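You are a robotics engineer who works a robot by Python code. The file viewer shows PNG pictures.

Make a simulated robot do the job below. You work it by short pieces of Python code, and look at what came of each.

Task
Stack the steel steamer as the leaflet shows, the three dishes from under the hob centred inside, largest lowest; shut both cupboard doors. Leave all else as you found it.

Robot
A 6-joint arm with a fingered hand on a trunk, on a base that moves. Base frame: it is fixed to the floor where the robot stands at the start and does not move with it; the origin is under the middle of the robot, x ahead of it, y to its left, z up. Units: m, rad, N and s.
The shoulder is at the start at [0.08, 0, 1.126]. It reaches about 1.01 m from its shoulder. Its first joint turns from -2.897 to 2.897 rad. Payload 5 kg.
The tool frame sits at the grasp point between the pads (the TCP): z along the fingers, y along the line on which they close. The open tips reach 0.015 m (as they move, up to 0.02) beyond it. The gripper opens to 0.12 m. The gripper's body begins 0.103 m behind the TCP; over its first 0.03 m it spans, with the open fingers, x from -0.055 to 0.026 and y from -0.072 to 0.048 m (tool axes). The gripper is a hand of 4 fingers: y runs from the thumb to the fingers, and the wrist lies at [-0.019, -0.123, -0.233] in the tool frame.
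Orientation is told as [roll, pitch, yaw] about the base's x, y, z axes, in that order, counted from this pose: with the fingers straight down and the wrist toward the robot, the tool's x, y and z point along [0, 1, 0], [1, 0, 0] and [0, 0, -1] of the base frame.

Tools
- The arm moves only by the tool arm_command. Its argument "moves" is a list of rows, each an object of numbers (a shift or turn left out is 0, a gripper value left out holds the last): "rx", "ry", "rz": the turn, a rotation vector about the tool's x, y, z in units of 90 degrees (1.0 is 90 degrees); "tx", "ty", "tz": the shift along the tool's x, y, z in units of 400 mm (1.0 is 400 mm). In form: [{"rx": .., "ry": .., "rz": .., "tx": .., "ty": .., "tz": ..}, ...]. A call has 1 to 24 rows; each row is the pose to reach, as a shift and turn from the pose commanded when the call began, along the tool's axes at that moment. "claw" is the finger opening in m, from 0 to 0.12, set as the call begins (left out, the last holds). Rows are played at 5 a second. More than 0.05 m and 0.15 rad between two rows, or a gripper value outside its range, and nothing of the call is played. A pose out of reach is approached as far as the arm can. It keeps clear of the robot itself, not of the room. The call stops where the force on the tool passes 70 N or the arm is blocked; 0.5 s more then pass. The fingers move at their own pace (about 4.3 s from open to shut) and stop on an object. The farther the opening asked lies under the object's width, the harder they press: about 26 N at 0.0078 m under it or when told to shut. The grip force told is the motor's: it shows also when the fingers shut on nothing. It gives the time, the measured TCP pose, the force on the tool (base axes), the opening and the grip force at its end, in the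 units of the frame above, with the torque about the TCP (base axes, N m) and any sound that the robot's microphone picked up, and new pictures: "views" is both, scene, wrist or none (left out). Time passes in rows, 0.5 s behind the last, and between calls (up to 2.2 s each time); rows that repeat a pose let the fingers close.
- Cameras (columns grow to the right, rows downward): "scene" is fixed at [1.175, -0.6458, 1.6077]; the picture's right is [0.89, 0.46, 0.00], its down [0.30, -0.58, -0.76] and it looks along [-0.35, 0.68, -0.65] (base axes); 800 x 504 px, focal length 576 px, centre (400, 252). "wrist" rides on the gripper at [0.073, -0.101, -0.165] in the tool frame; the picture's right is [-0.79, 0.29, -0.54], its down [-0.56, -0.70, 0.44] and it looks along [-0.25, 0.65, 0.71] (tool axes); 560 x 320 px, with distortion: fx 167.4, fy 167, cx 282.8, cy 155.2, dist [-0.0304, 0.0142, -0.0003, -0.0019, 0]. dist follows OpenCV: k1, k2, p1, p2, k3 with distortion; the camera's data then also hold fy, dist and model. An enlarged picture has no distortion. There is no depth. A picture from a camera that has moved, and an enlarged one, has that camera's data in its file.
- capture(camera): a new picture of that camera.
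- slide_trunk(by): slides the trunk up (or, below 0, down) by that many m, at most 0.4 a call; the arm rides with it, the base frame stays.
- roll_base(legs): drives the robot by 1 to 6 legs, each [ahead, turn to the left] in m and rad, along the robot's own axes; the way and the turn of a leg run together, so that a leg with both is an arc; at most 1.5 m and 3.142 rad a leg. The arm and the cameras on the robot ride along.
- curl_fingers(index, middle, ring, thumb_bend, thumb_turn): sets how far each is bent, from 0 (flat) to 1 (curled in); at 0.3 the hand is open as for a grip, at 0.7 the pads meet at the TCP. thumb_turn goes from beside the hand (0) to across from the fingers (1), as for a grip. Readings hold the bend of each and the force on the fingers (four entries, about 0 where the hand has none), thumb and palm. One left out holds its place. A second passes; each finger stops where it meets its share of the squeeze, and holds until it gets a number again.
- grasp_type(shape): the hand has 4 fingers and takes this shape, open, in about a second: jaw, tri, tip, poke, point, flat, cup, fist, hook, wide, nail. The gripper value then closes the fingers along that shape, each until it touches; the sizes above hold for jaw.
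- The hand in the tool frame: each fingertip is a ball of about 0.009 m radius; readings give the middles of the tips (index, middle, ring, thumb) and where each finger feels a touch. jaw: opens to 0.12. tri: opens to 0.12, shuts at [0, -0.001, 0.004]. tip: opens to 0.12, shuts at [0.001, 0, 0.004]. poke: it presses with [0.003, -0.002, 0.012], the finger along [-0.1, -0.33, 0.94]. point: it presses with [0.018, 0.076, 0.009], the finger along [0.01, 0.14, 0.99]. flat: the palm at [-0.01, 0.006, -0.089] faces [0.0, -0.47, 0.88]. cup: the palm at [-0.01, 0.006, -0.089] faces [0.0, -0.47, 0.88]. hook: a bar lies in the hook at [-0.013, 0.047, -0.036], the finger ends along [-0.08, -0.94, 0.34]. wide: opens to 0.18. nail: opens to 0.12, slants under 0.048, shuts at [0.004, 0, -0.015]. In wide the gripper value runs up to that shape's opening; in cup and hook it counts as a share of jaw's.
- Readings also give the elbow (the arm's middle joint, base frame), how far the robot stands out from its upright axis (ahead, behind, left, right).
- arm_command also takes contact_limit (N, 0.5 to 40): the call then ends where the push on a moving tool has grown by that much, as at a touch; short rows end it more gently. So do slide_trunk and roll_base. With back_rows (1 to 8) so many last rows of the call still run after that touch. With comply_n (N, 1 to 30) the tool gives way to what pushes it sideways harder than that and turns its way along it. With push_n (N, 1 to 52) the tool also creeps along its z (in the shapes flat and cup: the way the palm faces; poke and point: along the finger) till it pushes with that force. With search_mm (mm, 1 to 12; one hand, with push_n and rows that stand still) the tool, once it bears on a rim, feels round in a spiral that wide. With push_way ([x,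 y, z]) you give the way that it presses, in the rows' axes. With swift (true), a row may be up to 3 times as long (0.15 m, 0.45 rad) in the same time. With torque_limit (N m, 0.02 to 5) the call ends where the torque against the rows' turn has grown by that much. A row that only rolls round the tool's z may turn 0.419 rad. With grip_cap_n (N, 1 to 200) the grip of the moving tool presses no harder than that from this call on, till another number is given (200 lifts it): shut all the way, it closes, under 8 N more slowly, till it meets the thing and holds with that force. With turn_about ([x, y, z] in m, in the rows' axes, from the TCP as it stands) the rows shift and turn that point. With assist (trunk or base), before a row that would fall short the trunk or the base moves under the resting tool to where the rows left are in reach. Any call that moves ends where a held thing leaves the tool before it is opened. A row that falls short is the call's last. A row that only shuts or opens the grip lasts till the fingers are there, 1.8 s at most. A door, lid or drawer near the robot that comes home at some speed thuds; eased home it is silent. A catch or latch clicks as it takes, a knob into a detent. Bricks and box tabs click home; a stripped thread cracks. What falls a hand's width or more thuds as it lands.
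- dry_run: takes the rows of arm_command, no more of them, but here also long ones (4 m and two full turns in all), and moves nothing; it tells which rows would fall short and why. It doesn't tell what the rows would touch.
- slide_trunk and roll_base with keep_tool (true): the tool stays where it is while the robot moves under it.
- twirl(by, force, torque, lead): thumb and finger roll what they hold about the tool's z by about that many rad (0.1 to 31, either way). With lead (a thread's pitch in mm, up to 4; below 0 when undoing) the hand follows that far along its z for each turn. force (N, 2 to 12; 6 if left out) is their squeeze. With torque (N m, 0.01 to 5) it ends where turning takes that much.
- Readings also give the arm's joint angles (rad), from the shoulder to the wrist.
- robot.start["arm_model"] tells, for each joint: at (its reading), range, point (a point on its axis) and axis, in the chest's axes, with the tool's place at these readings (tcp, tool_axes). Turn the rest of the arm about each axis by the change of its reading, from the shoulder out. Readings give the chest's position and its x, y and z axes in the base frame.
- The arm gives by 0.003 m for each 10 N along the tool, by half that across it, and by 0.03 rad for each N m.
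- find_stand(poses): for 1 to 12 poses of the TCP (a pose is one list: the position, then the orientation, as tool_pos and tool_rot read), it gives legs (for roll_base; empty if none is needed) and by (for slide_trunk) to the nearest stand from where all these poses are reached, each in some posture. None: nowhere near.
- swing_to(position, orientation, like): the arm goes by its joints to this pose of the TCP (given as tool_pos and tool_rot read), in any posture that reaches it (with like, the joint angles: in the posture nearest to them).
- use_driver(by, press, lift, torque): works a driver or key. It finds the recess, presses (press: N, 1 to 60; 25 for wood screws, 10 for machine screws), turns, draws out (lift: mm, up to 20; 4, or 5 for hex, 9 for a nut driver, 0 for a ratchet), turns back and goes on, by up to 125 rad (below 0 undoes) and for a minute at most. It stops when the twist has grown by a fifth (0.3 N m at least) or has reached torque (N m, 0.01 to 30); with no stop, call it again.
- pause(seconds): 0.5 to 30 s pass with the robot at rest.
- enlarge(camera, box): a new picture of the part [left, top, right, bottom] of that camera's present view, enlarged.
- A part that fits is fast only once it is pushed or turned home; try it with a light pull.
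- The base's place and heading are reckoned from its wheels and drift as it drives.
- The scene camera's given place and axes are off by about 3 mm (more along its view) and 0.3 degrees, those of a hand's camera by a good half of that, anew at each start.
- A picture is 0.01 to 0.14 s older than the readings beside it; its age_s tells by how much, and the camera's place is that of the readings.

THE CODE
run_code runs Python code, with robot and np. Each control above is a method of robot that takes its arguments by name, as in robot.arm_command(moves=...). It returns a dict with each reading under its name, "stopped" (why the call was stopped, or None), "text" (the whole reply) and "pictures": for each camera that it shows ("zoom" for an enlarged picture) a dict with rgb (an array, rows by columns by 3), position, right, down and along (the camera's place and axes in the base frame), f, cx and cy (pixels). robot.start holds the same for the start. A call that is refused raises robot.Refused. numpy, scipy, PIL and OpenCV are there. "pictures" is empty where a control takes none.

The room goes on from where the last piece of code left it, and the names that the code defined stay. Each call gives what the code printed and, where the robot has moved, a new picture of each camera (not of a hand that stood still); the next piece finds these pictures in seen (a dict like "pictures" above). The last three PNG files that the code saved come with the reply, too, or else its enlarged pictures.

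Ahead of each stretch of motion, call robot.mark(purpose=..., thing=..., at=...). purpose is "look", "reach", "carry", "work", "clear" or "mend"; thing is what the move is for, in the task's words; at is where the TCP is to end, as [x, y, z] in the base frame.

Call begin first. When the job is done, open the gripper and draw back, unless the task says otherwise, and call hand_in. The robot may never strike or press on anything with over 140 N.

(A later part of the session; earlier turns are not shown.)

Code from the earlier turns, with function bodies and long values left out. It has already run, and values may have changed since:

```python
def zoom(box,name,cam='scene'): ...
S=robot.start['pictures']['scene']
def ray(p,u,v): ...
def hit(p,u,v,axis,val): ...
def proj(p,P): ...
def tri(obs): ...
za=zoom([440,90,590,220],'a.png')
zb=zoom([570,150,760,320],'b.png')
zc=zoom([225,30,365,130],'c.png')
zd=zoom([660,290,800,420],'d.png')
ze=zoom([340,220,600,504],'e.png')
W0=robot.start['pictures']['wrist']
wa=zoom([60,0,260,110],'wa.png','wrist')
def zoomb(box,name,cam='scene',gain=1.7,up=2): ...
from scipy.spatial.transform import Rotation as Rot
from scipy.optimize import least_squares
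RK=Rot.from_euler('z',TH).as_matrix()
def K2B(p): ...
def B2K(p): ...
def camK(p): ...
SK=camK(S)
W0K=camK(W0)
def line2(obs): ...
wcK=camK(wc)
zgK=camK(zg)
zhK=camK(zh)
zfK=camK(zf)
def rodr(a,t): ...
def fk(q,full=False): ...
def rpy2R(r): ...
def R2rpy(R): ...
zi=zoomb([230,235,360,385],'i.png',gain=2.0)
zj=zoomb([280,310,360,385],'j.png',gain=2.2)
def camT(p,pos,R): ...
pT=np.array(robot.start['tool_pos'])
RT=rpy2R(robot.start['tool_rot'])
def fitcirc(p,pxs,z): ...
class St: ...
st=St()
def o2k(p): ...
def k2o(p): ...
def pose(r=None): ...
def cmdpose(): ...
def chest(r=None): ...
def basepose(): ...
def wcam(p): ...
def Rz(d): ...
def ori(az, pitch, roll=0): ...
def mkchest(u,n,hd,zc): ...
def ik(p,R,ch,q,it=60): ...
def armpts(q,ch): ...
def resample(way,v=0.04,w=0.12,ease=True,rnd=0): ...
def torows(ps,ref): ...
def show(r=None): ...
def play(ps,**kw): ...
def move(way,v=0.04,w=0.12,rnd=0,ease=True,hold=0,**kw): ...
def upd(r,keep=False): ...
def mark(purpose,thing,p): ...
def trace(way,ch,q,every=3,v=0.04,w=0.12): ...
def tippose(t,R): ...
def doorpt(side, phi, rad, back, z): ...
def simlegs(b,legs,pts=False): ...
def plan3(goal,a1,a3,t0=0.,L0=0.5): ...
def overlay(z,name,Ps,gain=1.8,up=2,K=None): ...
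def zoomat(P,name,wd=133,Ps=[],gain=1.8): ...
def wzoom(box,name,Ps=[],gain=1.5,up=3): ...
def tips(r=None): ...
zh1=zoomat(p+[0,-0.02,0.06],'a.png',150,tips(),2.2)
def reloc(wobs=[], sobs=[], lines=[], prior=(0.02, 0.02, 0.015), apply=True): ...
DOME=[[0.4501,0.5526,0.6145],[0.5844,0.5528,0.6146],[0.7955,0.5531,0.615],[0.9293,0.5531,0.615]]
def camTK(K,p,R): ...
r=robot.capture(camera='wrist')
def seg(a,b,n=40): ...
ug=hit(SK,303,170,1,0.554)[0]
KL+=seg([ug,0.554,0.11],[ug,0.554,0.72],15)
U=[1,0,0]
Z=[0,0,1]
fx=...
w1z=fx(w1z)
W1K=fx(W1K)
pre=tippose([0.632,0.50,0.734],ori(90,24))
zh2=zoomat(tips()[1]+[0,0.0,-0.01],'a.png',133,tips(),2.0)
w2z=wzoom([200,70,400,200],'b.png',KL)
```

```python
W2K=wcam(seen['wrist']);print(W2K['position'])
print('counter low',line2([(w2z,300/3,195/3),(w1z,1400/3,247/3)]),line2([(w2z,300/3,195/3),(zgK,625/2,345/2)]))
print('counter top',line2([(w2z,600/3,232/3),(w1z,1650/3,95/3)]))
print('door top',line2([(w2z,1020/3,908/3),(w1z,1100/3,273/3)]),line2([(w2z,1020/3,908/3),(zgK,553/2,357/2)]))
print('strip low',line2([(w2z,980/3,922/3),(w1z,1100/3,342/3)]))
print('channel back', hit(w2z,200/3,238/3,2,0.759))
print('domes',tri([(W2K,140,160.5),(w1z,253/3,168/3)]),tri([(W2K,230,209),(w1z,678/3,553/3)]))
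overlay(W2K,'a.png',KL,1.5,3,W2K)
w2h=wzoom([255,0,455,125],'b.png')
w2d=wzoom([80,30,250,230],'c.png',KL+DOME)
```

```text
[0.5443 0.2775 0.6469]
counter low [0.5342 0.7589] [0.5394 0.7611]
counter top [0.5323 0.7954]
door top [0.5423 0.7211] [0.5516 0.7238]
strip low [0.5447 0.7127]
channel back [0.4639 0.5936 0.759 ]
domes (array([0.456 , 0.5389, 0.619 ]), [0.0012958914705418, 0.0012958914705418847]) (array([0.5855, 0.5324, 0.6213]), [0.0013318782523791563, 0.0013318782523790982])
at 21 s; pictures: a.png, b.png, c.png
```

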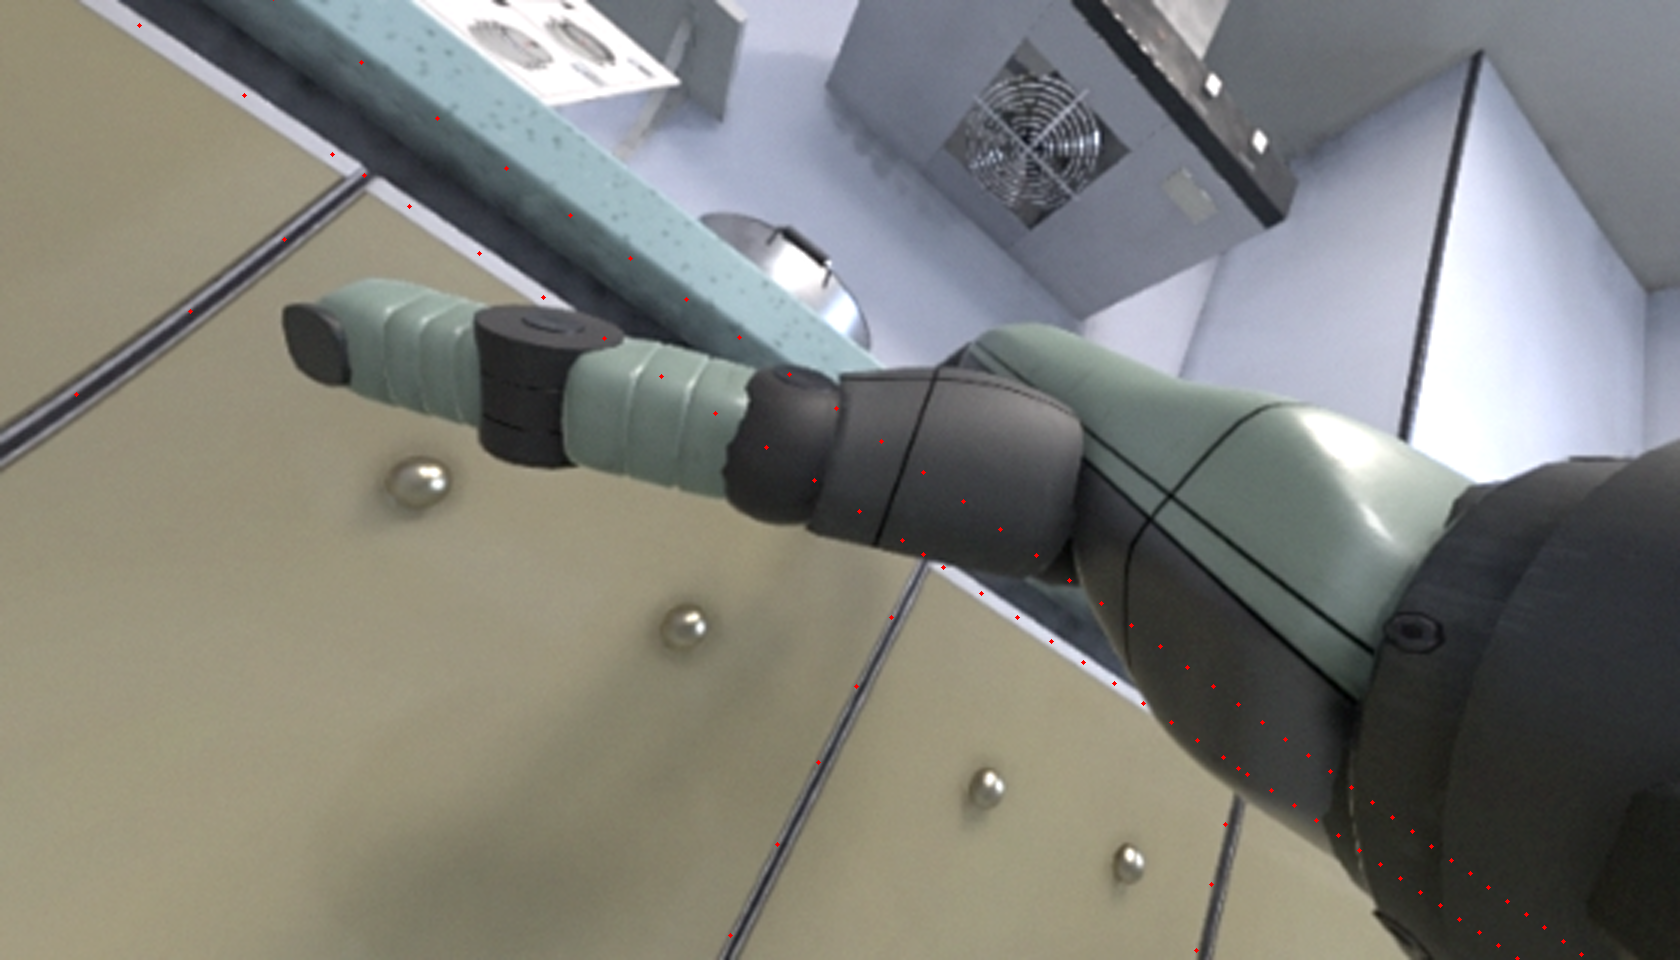

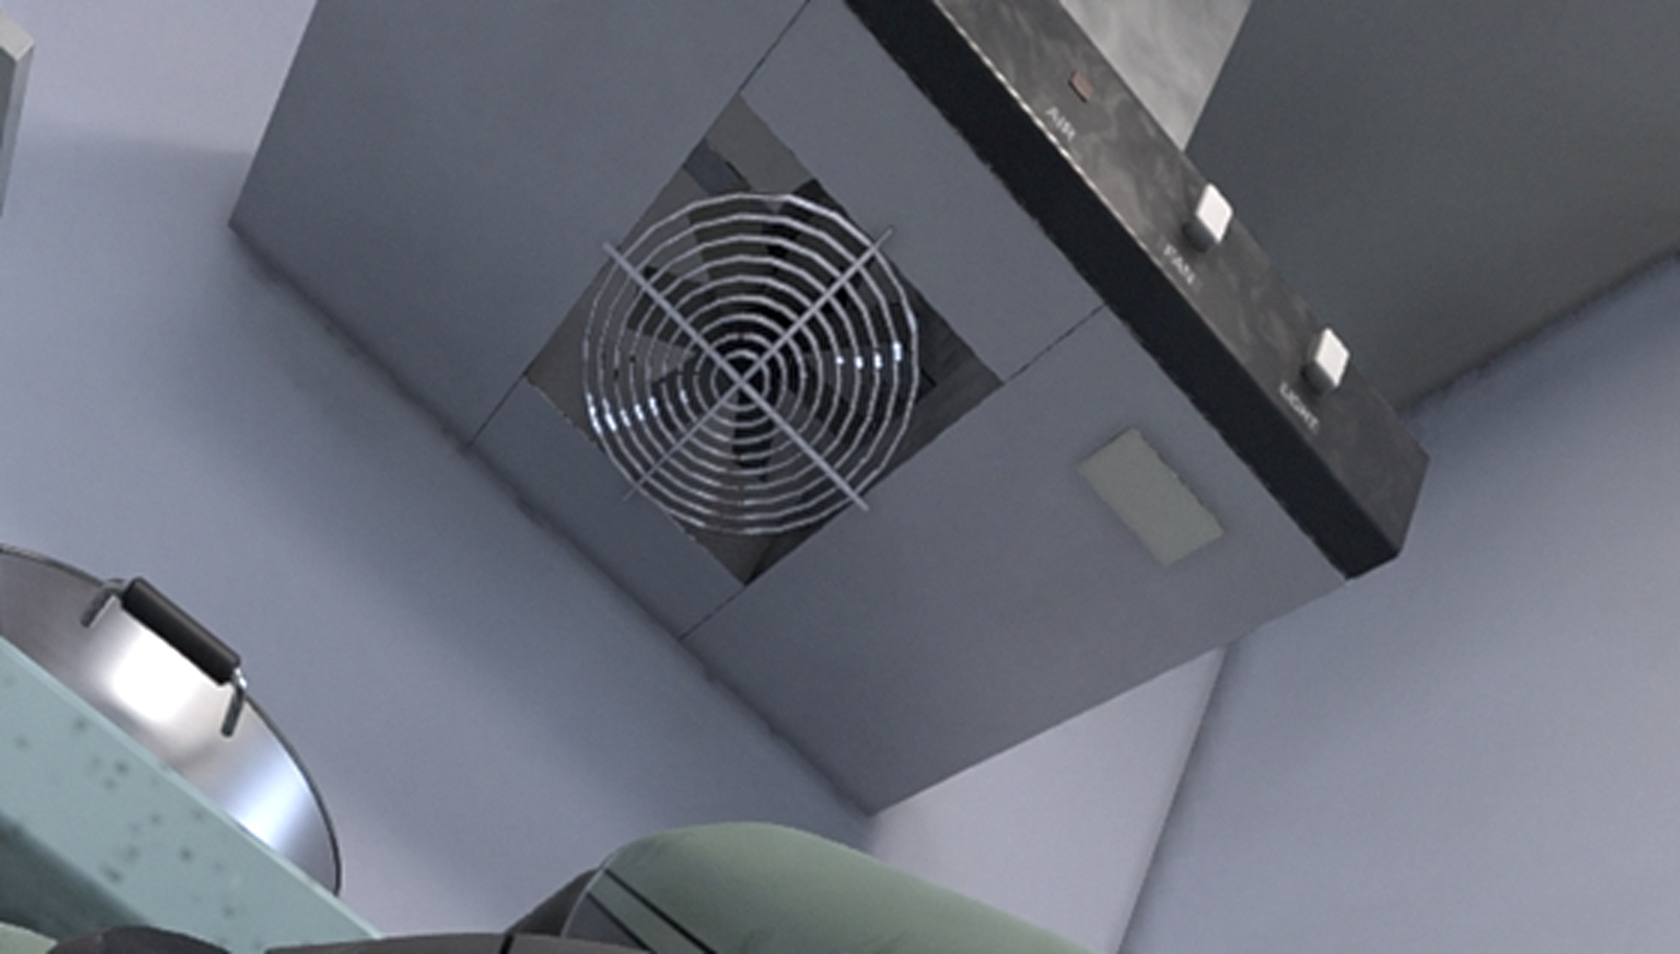

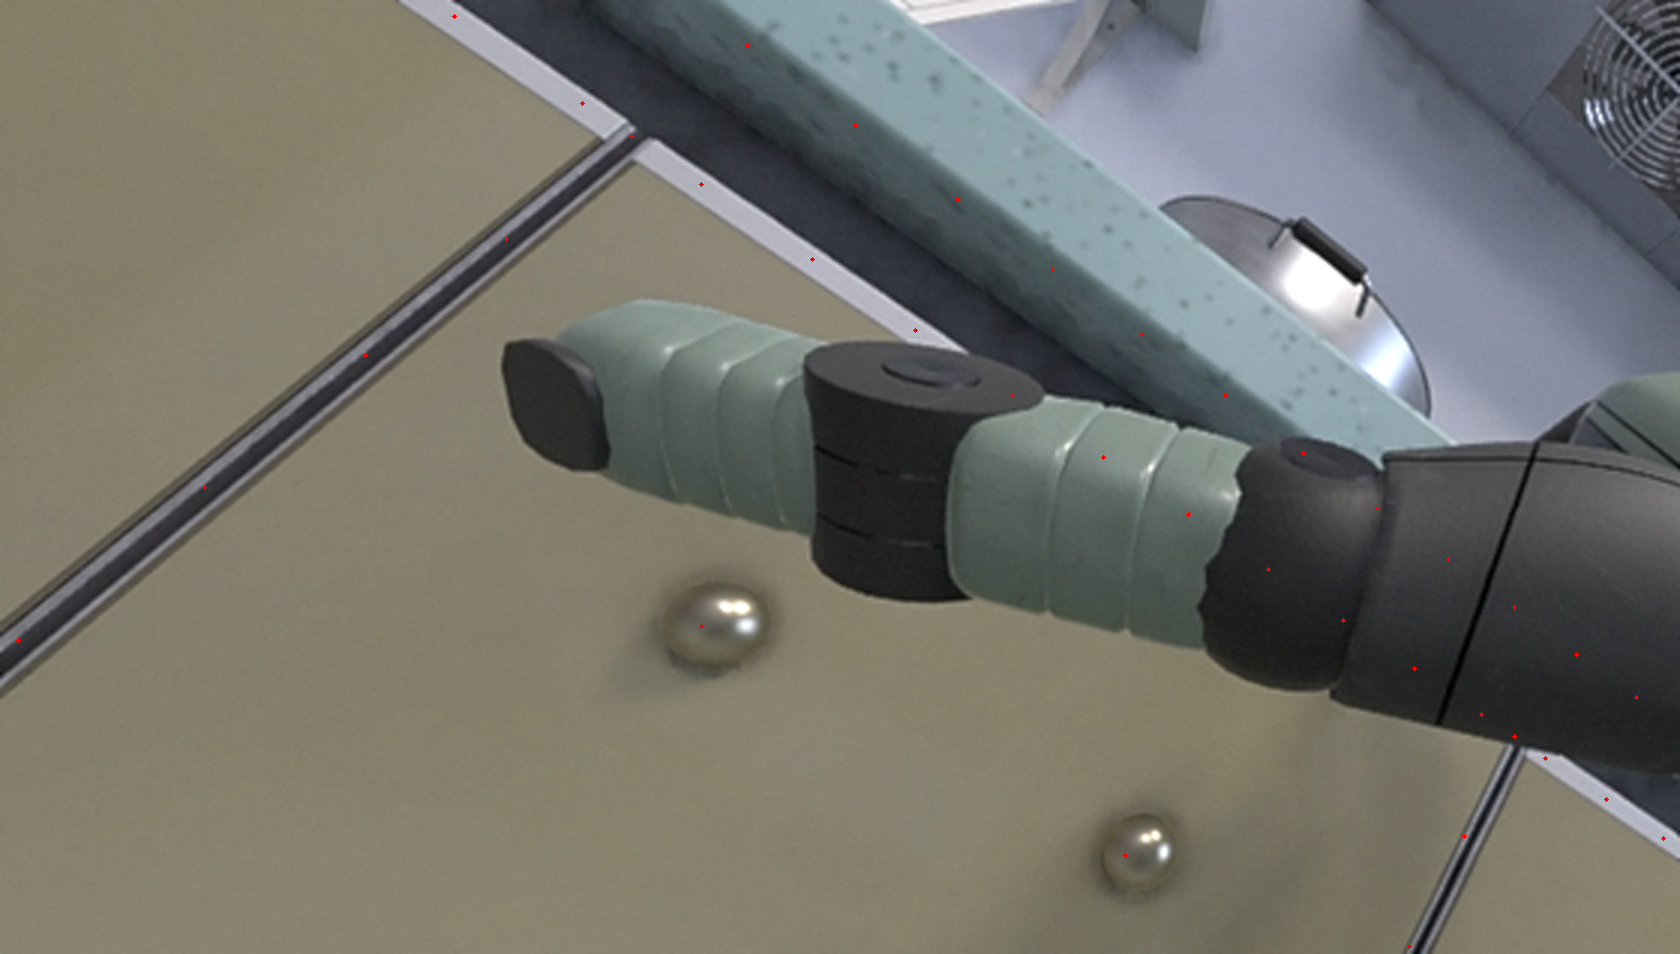

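```python
waK=camK(wa);zeK=camK(ze);ziK=camK(zi);zjK=camK(zj)
P0=(B2K(pT),RK.T@RT);P2=pose()
WT=camT(W0,pT,RT)
def toolfromcam(K):
    A=np.c_[K['right'],K['down'],K['along']];B=np.c_[WT['right'],WT['down'],WT['along']];R=A@B.T
    return K['position']-R@WT['position'],R
P1=toolfromcam(w1z)
PO=[P0,P1,P2]
# (view id: -1 scene, else pose index)
pobs={'d0':[(-1,zfK,239,415),(1,w1z,253/3,168/3),(2,w2d,718/3,626/3)],
'd1':[(-1,zgK,93,213),(0,waK,442,88),(1,w1z,678/3,553/3),(2,w2d,1139/3,853/3)],
'd2':[(-1,zeK,404.5,273),(0,W0K,887/3,132/3),(2,W2K,987/3,789/3)],
'd3':[(-1,zhK,223,238.5),(0,wcK,303/3,675/3),(2,W2K,1129/3,863/3)],
'gAB':[(-1,zgK,563/2,366/2),(1,w1z,1306/3,496/3)],
'gA':[(-1,zfK,213/2,171/2),(2,w2d,641/3,130/3)],
'gB':[(-1,zhK,1044/2,550/2),(0,wcK,838/3,290/3)]}
lobs={'top':[(-1,zgK,553/2,357/2),(-1,zhK,1013/2,520/2),(0,wcK,200,125/3),(1,w1z,1100/3,273/3),(2,w2z,340,908/3),(2,w2d,641/3,130/3)],
'strip':[(-1,zgK,545/2,386/2),(0,wcK,200,193/3),(1,w1z,1100/3,342/3),(2,w2z,980/3,922/3)],
'clow':[(-1,zgK,625/2,345/2),(0,wcK,1100/3,218/3),(1,w1z,1400/3,247/3),(2,w2z,100,195/3)]}
hobs={'s0':[(0,ziK,734,414),(1,zh1,738,162)],'s1':[(0,ziK,807,482),(1,zh1,867,167),(2,zh2,20,833)],'s2':[(0,ziK,763,532),(1,zh1,935,251),(2,zh2,94,921)],'s3':[(0,ziK,688,465),(1,zh1,805,249)],
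'PIP':[(0,zjK,735,650),(1,zh1,1318,446),(2,zh2,671,621)],'DIP':[(0,zjK,793,785),(1,zh1,1343,527),(2,zh2,817,566)],'PIPm':[(0,zjK,873,583),(2,zh2,625,492)],'DIPm':[(0,zjK,900,728),(2,zh2,776,466)],'thIP':[(0,zjK,252,330),(1,zh1,656,715)]}
FT=np.array(robot.start['fingertips'])
tobs=[(0,zjK,262,378,FT[3]),(0,zjK,832,822,FT[2]),(1,zh1,605,787,FT[3]),(1,zh1,1312,560,FT[2]),(2,zh2,866,538,FT[2])]
def unpack(x): return x[:6],x[6:12],x[12:15],x[15:33].reshape(3,6),x[33:54].reshape(7,3),x[54:60].reshape(3,2),x[60],x[61:].reshape(-1,3)
def posefix(i,dr,pn):
    p,R=PO[i];R=Rot.from_rotvec(pn[i,3:]).as_matrix()@R;p=p+pn[i,:3]
    if i>0:
        Q=Rz(np.degrees(dr[2]));c=np.array([0.65,0.4,0]);p=Q@(p-c)+c+[dr[0],dr[1],0];R=Q@R
    return p,R
def rayfix(i,K,u,v,sc,wc_,dr,pn):
    o,d=ray(K,u,v)
    if i<0: return o+sc[:3],Rot.from_rotvec(sc[3:]).apply(d)
    p,R=PO[i];ot=R.T@(o-p)+wc_[:3];dt=Rot.from_rotvec(wc_[3:]).apply(R.T@d);p,R=posefix(i,dr,pn)
    return p+R@ot,R@dt
def bres(x):
    sc,wc_,dr,pn,X,L,sl,Hh=unpack(x);e=[]
    for X_,ob in zip(X,pobs.values()):
        for o_ in ob:
            o,d=rayfix(*o_,sc,wc_,dr,pn);e+=list(np.cross(d,X_-o)/(0.0005 if 'dist' not in o_[1] else 0.0015))
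    for L_,ob in zip(L,lobs.values()):
        for o_ in ob:
            o,d=rayfix(*o_,sc,wc_,dr,pn);n=np.cross(d,[1,sl,0]);e.append(n@(np.r_[0.7,L_]-o)/np.linalg.norm(n)/0.0008)
    for H_,ob in zip(Hh,hobs.values()):
        for i,K,u,v in ob:
            o,d=rayfix(-1,K,u/2,v/2,sc,wc_,dr,pn);p,R=posefix(i,dr,pn);e+=list(np.cross(d,p+R@H_-o)/0.0005)
    for i,K,u,v,H_ in tobs:
        o,d=rayfix(-1,K,u/2,v/2,sc,wc_,dr,pn);p,R=posefix(i,dr,pn);e+=list(np.cross(d,p+R@H_-o)/0.0012)
    return np.r_[e,sc[:3]/0.003,sc[3:]/0.004,wc_[:3]/0.002,wc_[3:]/0.003,dr/[0.005,0.005,0.004],(pn/[.0005,.0005,.0005,.0015,.0015,.0015]).ravel()]
x0=np.r_[np.zeros(33),np.ravel([tri([o[1:] for o in ob])[0] for ob in pobs.values()]),[0.554,0.72,0.554,0.712,0.54,0.76],0,np.zeros(27)]
s=least_squares(bres,x0,x_scale=0.003);sc,wc_,dr,pn,X,L,sl,Hh=unpack(s.x)
print('cost',s.cost,len(s.fun));print('scene',sc,'wrist',wc_,'drift',dr,'slope',sl);print(pn);print(X);print(L);print(dict(zip(hobs,Hh)))
print('wall',hit(SK,760,240,2,0.85),hit(SK,780,285,2,0.797))
print('hood',hit(w2h,232/3,225/3,1,1.14),hit(w2h,872/3,813/3,1,1.14));zz=hit(w2h,872/3,813/3,1,1.14)
print(hit(w2h,1348/3,578/3,0,zz[0]),hit(w2h,1398/3,555/3,0,zz[0]),hit(w2h,1428/3,458/3,0,zz[0]))
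```

```text
cost 15.416038942276819 185
scene [-0.0018  0.0008 -0.0008 -0.0013  0.0013  0.0015] wrist [-0.0015 -0.0005 -0.0007 -0.0023  0.0002  0.0042] drift [-0.0041  0.0011  0.0031] slope 0.003395004337991902
[[ 0.0001 -0.      0.0001 -0.0003  0.0002 -0.0007]
 [ 0.0007 -0.0001  0.      0.0013  0.0008 -0.0004]
 [-0.0007  0.0001 -0.0001 -0.0004 -0.0004 -0.0003]]
[[0.451  0.5477 0.6178]
 [0.5836 0.5486 0.6174]
 [0.794  0.5481 0.6184]
 [0.9274 0.5487 0.6177]
 [0.689  0.5512 0.722 ]
 [0.351  0.5506 0.7231]
 [1.0284 0.5508 0.7227]]
[[0.5502 0.7225]
 [0.5509 0.7139]
 [0.538  0.7608]]
{'s0': array([-0.0049, -0.026 , -0.1551]), 's1': array([-0.0049, -0.0012, -0.1371]), 's2': array([-0.0289, -0.001 , -0.137 ]), 's3': array([-0.0288, -0.0259, -0.1545]), 'PIP': array([-0.0477,  0.065 , -0.052 ]), 'DIP': array([-0.0454,  0.071 , -0.0196]), 'PIPm': array([-0.0243,  0.0751, -0.0493]), 'DIPm': array([-0.0254,  0.0779, -0.0164]), 'thIP': array([-0.0091, -0.0605, -0.0235])}
wall [0.9992 1.1356 0.85  ] [1.0789 1.1098 0.797 ]
hood [0.3276 1.14   1.5849] [1.1031 1.14   1.5925]
[1.1031 0.7378 1.5961] [1.1031 0.7088 1.5944] [1.1031 0.7089 1.6943]
at 21 s; pictures: none, as the robot has not moved
```

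```python
SC,WC=sc.copy(),wc_.copy();HM=dict(zip(hobs,Hh.copy()))
Qs=Rz(-np.degrees(sl));cs=np.array([0.7,0.55,0])
Q=Rz(np.degrees(dr[2]));c=np.array([0.65,0.4,0])
st.Rc=Qs@Q@st.Rc; st.tc=Qs@(Q@(st.tc-c)+c+[dr[0],dr[1],0]-cs)+cs
def camK(p):
    q=dict(p);q['position']=Qs@(B2K(p['position'])+SC[:3]-cs)+cs
    for k in ('right','down','along'): q[k]=Qs@Rot.from_rotvec(SC[3:]).apply(B2K(p[k]))
    return q
def wfix(q):
    p,R=toolfromcam(q);q=dict(q);q['position']=q['position']+R@WC[:3];M=R@Rot.from_rotvec(WC[3:]).as_matrix()@R.T
    for k in ('right','down','along'): q[k]=M@q[k]
    return q
def wcam(p):
    q=dict(p);q['position']=o2k(p['position'])
    for k in ('right','down','along'): q[k]=st.Rc@np.array(p[k])
    return wfix(q)
def oldfix(K):
    q=dict(K);q['position']=Qs@(Q@(K['position']-c)+c+[dr[0],dr[1],0]-cs)+cs
    for k in ('right','down','along'): q[k]=Qs@Q@K[k]
    return wfix(q)
w1z,w2z,w2d,w2h,W2K,W1K=[oldfix(k) for k in (w1z,w2z,w2d,w2h,W2K,W1K)]
SK=camK(S);zaK,zbK,zcK,zdK=camK(za),camK(zb),camK(zc),camK(zd)
LM=(X-cs)@Qs.T+cs;DOME=list(LM[:4]);print(LM)
print('door back edge',hit(w1z,1100/3,252/3,2,0.7225),'front',hit(w1z,1100/3,273/3,2,0.7225),'channel back', hit(w2z,200/3,238/3,2,0.7608))
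print('shelf',hit(W2K,722/3,120/3,1,1.135),hit(W2K,620/3,160/3,1,1.135));a=hit(W2K,722/3,120/3,1,1.135);print(hit(W2K,745/3,22/3,0,a[0]))
mark('reach','left cupboard door',[0.618,0.545,0.66])
upd(robot.curl_fingers(index=0.21,middle=0.22,ring=0.22),keep=True);print(st.r['fingertips'],tips())
zh3=zoomat(tips()[1]+[0,0.0,-0.01],'a.png',133,tips(),2.0)
```

```text
[[0.451  0.5485 0.6178]
 [0.5836 0.549  0.6174]
 [0.7939 0.5478 0.6184]
 [0.9274 0.5479 0.6177]
 [0.689  0.5513 0.722 ]
 [0.351  0.5518 0.7231]
 [1.0284 0.5497 0.7227]]
door back edge [0.6179 0.5628 0.7225] front [0.6187 0.544  0.7225] channel back [0.4611 0.5967 0.7608]
shelf [0.2315 1.135  1.351 ] [0.1586 1.135  1.1512]
[0.2315 0.9469 1.3644]
t 21.8 stop None TCP [0.6125 0.4714 0.6714] z [-0.0029  0.9136 -0.4067] y [0.001  0.4067 0.9136]
 F [-0.2 -0.3 -0.3] T [-0.01 -0.   -0.02] gap 0.1838 grip 0.1 ff [0.0, 0.0, 0.0, 0.0, 0.0, 0.0] bend [0.21, 0.22, 0.22, 0.28, 0.01]
 q [-0.065, 0.175, 0.0, 1.845, -0.319, -0.23, 0.297] chest z 0.9359 base [ 0.6656 -0.3055  1.5805]
  | mean force: [-0.18, 0.01, -0.11]
[[0.0105, 0.0833, -0.0032], [-0.0152, 0.0855, 0.0019], [-0.0373, 0.0826, -0.0038], [0.1303, -0.0417, -0.0983]] [[0.6021 0.5023 0.7488]
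 [0.6278 0.5079 0.7487]
 [0.6499 0.5016 0.7483]
 [0.4825 0.3644 0.6735]]
at 22 s; pictures: scene, wrist, a.png
```

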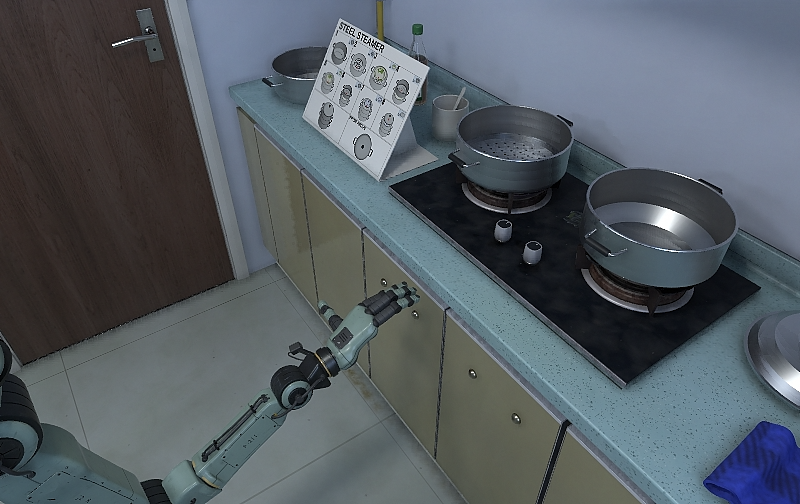

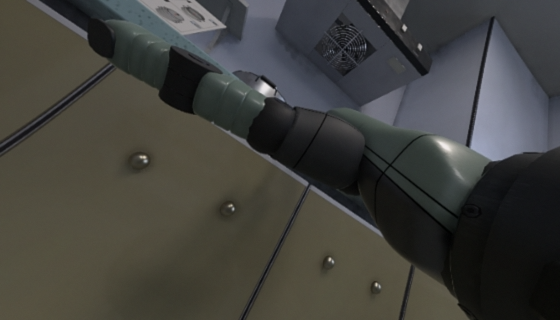

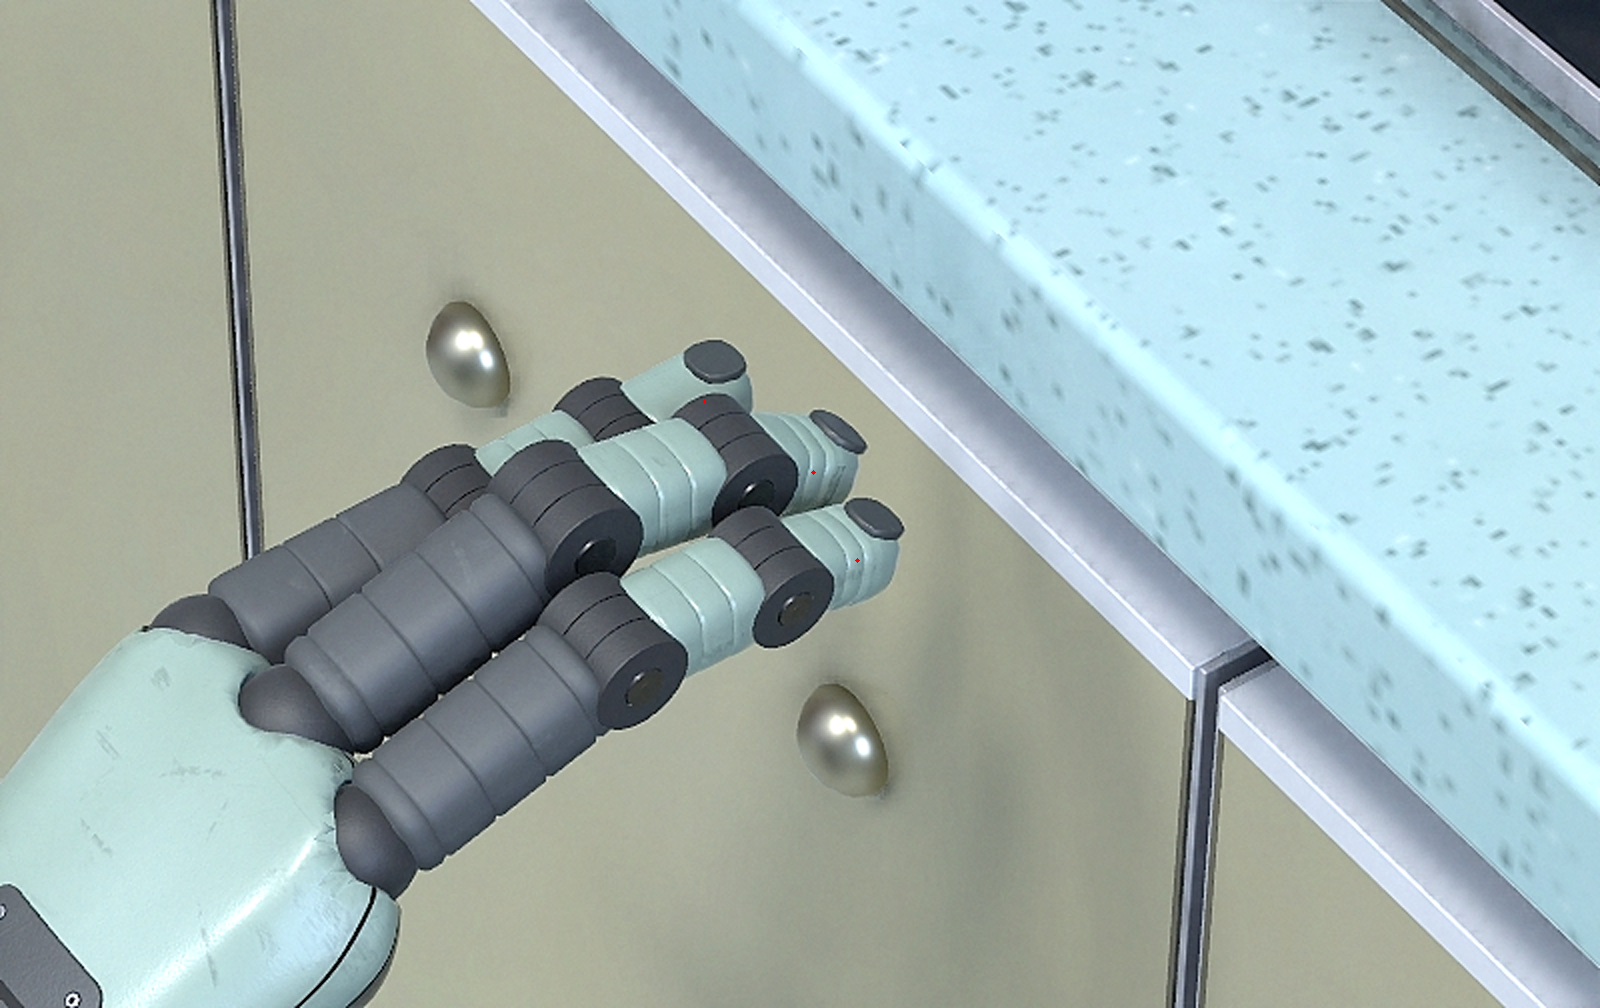

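```python
TIPF=np.array(st.r['fingertips'][1])
def tp(t,R,off): return np.array(t,float)-R@off,R
Ra=ori(93,21.5)
a1=tp([0.634,0.535,0.7345],Ra,TIPF);a2=tp([0.632,0.588,0.7345],Ra,TIPF)
trace([cmdpose(),a1,a2],chest(),st.r['joint angles'],1)
mark('reach','left cupboard door',a2[0])
move([a1,a2],v=0.02,contact_limit=5)
print(tips())
zh3=zoomat(tips()[1]+[0,-0.02,0],'a.png',133,tips(),2.0)
```

```text
0 [0.613 0.469 0.672] q [-0.06  0.17  1.85 -0.32 -0.24  0.29] e 0.0 elb [ 0.66 -0.12  0.54] wr [0.63 0.21 0.65]
1 [0.617 0.486 0.663] q [-0.04  0.2   1.77 -0.12 -0.15  0.12] e 0.0 elb [ 0.66 -0.1   0.54] wr [0.64 0.22 0.64]
2 [0.62  0.518 0.656] q [-0.01  0.27  1.63  0.42 -0.06 -0.41] e 0.0001 elb [ 0.66 -0.08  0.55] wr [0.65 0.26 0.63]
3 [0.619 0.542 0.656] q [-0.02  0.33  1.54  0.7  -0.04 -0.69] e 0.0001 elb [ 0.66 -0.05  0.56] wr [0.65 0.28 0.63]
4 [0.619 0.554 0.656] q [-0.02  0.36  1.5   1.01 -0.03 -1.01] e 0.0001 elb [ 0.66 -0.04  0.57] wr [0.65 0.29 0.63]
t 26.0 stop None TCP [0.62   0.5542 0.6567] z [-0.0437  0.9273 -0.3717] y [-0.0151  0.3714  0.9284]
 F [-0.5 -0.5  0.4] T [-0.    0.01  0.01] gap 0.1848 grip 0.3 ff [0.2, 0.0, 0.0, 0.0, 0.1, 0.1] bend [0.19, 0.22, 0.22, 0.28, 0.01]
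 q [-0.017, 0.36, 0.0, 1.497, 0.682, -0.028, -0.675] chest z 0.9359 base [ 0.6656 -0.3055  1.5805]
  | joints allow a turn about the tool's z of: [0.0, 0.0]
[[0.6089 0.5826 0.7385]
 [0.6338 0.5884 0.7353]
 [0.6562 0.5831 0.7347]
 [0.4948 0.4416 0.6548]]
at 26 s; pictures: scene, wrist, a.png
```

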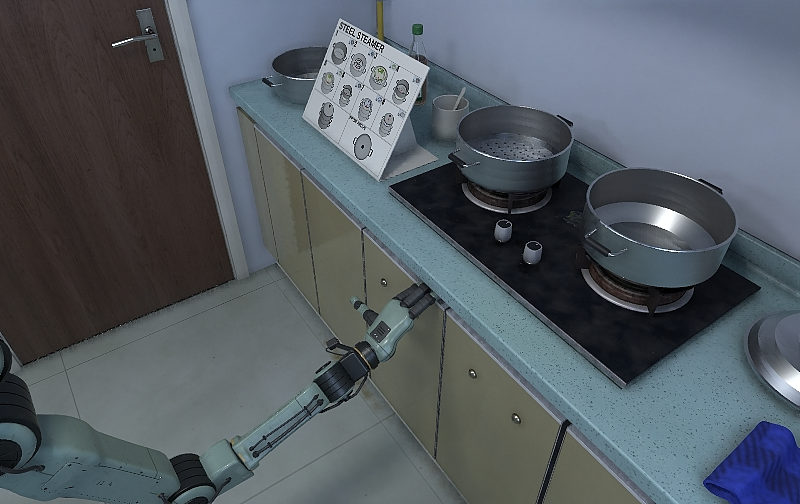

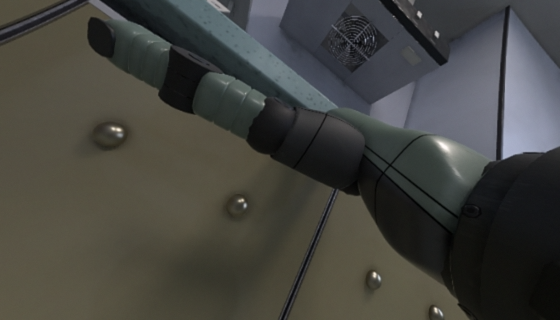

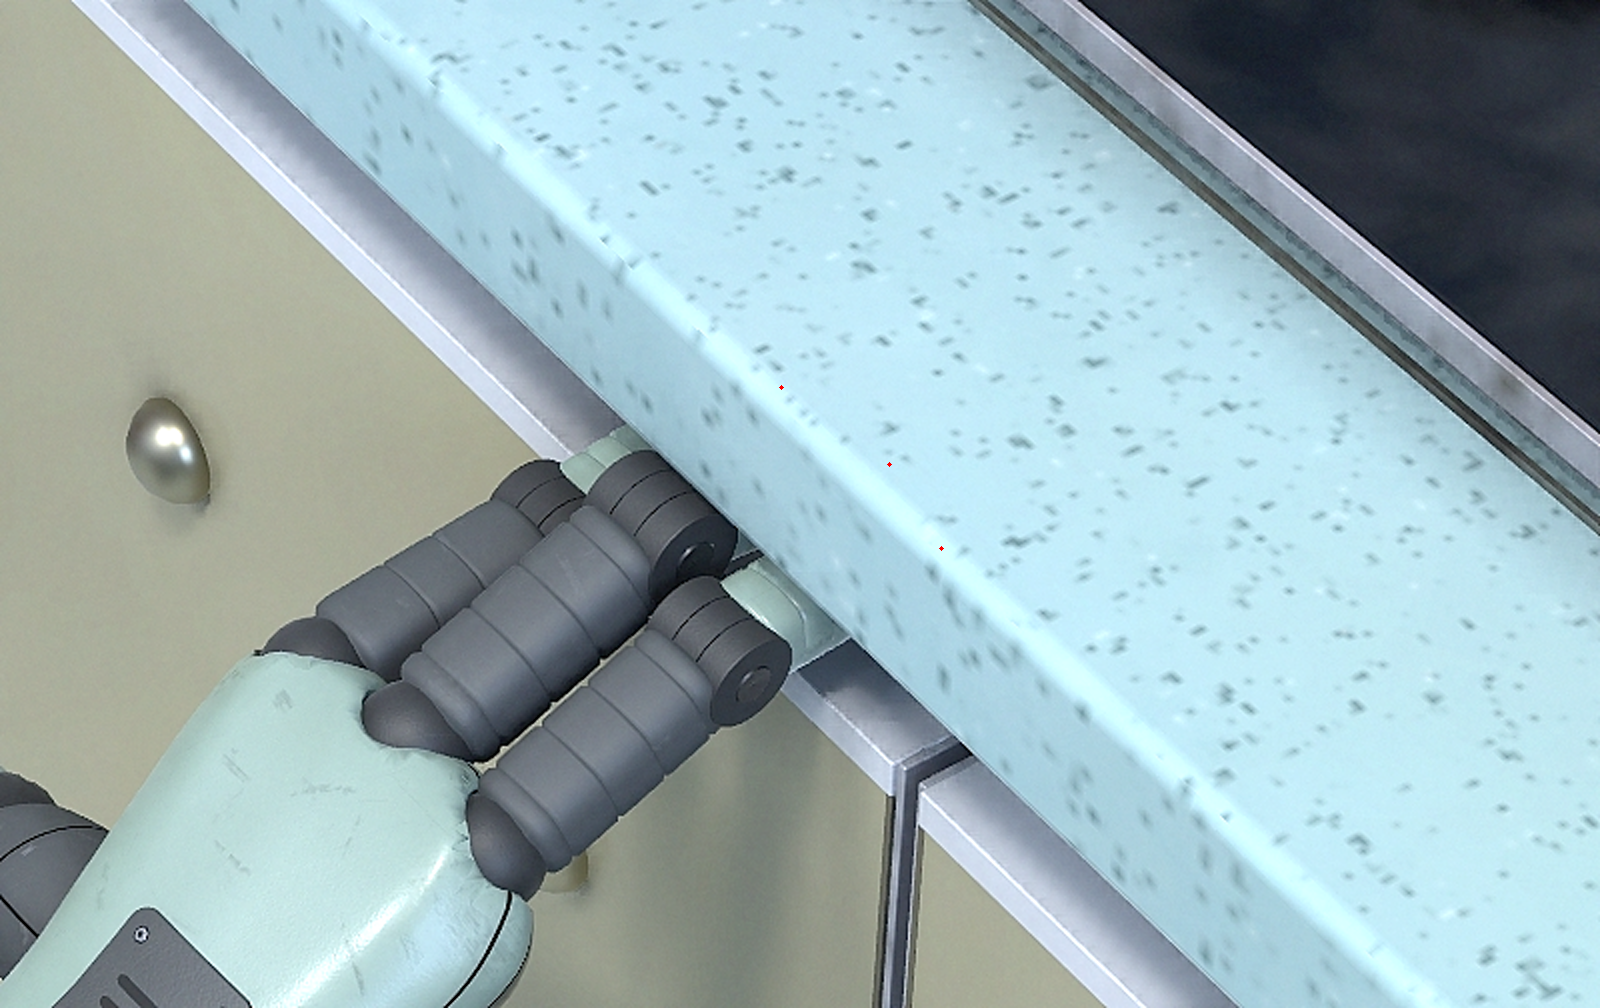

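```python
mark('work','left cupboard door',[0.37,0.21,0.685])
upd(robot.curl_fingers(index=0.33,middle=0.33,ring=0.33),keep=True);print(st.r['fingertips'],tips())
zh3=zoomat(tips()[1]+[0,-0.02,0],'a.png',133,tips(),2.0)
```

```text
t 27.3 stop None TCP [0.6186 0.5532 0.6627] z [-0.0488  0.93   -0.3642] y [-0.0152  0.3639  0.9313]
 F [0.7 2.1 9.4] T [0.05 0.11 0.23] gap 0.1814 grip 13.9 ff [11.3, 10.5, 6.7, 0.1, 0.0, 0.0] bend [0.27, 0.35, 0.34, 0.29, 0.01]
 q [-0.017, 0.361, 0.0, 1.506, 0.688, -0.033, -0.679] chest z 0.9352 base [ 0.6656 -0.3055  1.5805]
  | mean force: [0.1, 0.55, 6.94]
  | touch: [[0.0091, 0.0554, -0.0203], [-0.014, 0.0842, -0.0516], [-0.0358, 0.0599, -0.0104], -]
[[0.0081, 0.0727, 0.0018], [-0.0145, 0.062, 0.0049], [-0.0362, 0.0635, -0.0004], [0.1303, -0.0417, -0.0983]] [[0.6093 0.5809 0.7298]
 [0.6319 0.581  0.7186]
 [0.6538 0.5778 0.7219]
 [0.4939 0.4399 0.6601]]
at 27 s; pictures: scene, wrist, a.png
```

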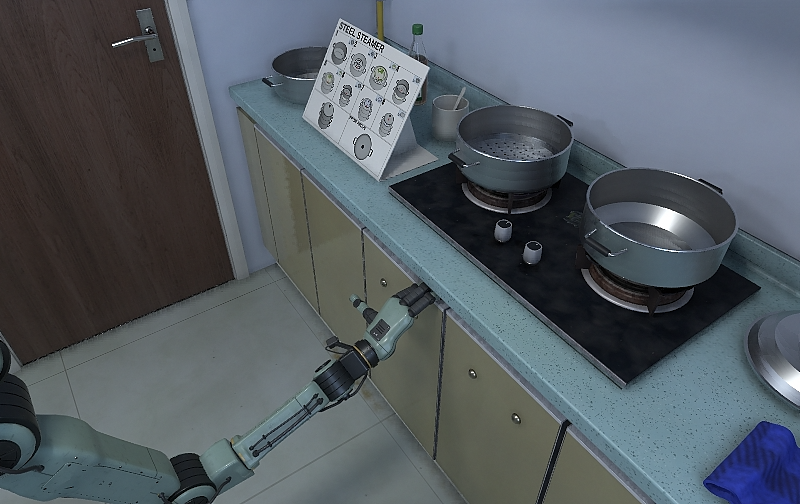

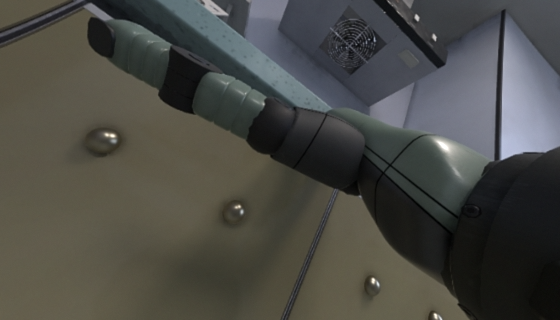

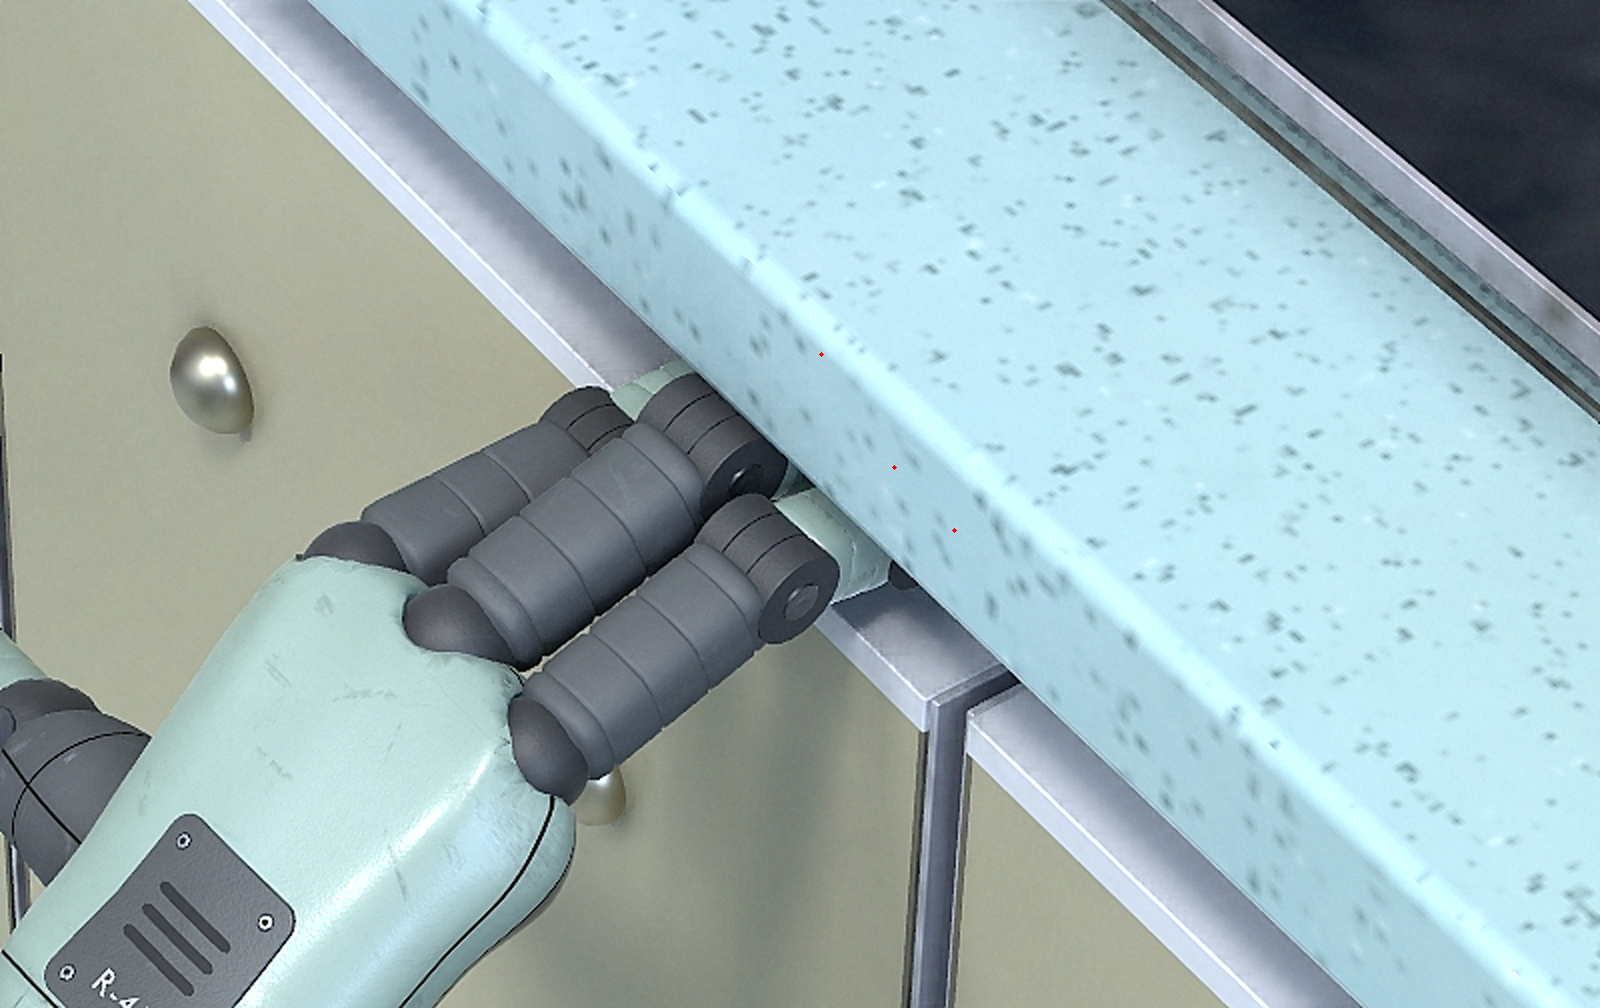

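```python
HING={-1:np.array([0.356,0.553]),1:np.array([1.023,0.552])}
def doorpt(side,phi,rad,back,z):
    f=np.radians(phi);d=np.array([-side*np.cos(f),-np.sin(f)]);b=np.array([-side*np.sin(f),np.cos(f)])
    return np.r_[HING[side]+rad*d+(back-0.002)*b,z]
TI=np.array([0.008,0.061,0.005])
p,R=cmdpose();print(p+R@TI)
wayA=[tp(doorpt(-1,phi,0.254,0.029,zt),ori(az,pit),TI) for phi,pit,az,zt in [(4,23,93,0.7125),(9,30,92,0.714),(16,42,91,0.713),(25,54,90,0.708),(35,62,90,0.705),(45,66,91,0.704),(55,68,93,0.704),(65,68,96,0.704),(75,68,99,0.704),(82,68,101,0.704),(88,68,103,0.704)]]
trace([cmdpose()]+wayA,chest(),st.r['joint angles'],2)
move(wayA[:4],v=0.015,w=0.08)
print(tips())
zh3=zoomat(tips()[1]+[0,-0.02,0],'a.png',160,[],2.0)
```

```text
[0.6092 0.5807 0.7106]
0 [0.619 0.554 0.656] q [-0.02  0.36  1.5   0.99 -0.03 -0.98] e 0.0001 elb [ 0.66 -0.04  0.57] wr [0.65 0.29 0.63]
2 [0.62  0.506 0.663] q [-0.03  0.27  1.77  0.   -0.34 -0.  ] e 0.0001 elb [ 0.66 -0.08  0.55] wr [0.65 0.24 0.67]
4 [0.616 0.462 0.671] q [-0.05  0.26  1.99 -0.06 -0.79  0.05] e 0.0 elb [ 0.66 -0.08  0.55] wr [0.64 0.21 0.74]
6 [0.603 0.41  0.677] q [-0.1   0.3   2.16 -0.11 -1.22  0.07] e 0.0 elb [ 0.65 -0.07  0.56] wr [0.62 0.18 0.8 ]
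8 [0.569 0.344 0.683] q [-0.2   0.33  2.31 -0.17 -1.57  0.09] e 0.0 elb [ 0.63 -0.06  0.56] wr [0.59 0.13 0.84]
10 [0.518 0.29  0.686] q [-0.33  0.31  2.42 -0.23 -1.71  0.11] e 0.0 elb [ 0.61 -0.07  0.56] wr [0.55 0.09 0.86]
12 [0.453 0.254 0.686] q [-0.5   0.3   2.44 -0.3  -1.73  0.13] e 0.0 elb [ 0.59 -0.09  0.56] wr [0.51 0.06 0.86]
14 [0.413 0.245 0.686] q [-0.59  0.31  2.41 -0.32 -1.72  0.15] e 0.0 elb [ 0.57 -0.09  0.56] wr [0.48 0.05 0.86]
t 30.2 stop None TCP [0.6019 0.418  0.6811] z [-0.0034  0.598  -0.8015] y [0.0035 0.8015 0.598 ]
 F [-2.8  1.   7.4] T [ 0.31 -0.01  0.09] gap 0.1803 grip 3.6 ff [7.0, 0.0, 0.1, 0.0, 0.1, 0.0] bend [0.29, 0.35, 0.33, 0.29, 0.01]
 q [-0.094, 0.3, 0.0, 2.14, -0.11, -1.157, 0.079] chest z 0.9352 base [ 0.6656 -0.3055  1.5805]
  | touch: [[0.0099, 0.0597, -0.0063], -, -, -]
  | joints allow a turn about the tool's z of: [1.745, -1.92]
[[0.5943 0.4762 0.7202]
 [0.6186 0.4698 0.7137]
 [0.6383 0.4704 0.7198]
 [0.4718 0.3259 0.7356]]
at 30 s; pictures: scene, wrist, a.png
```

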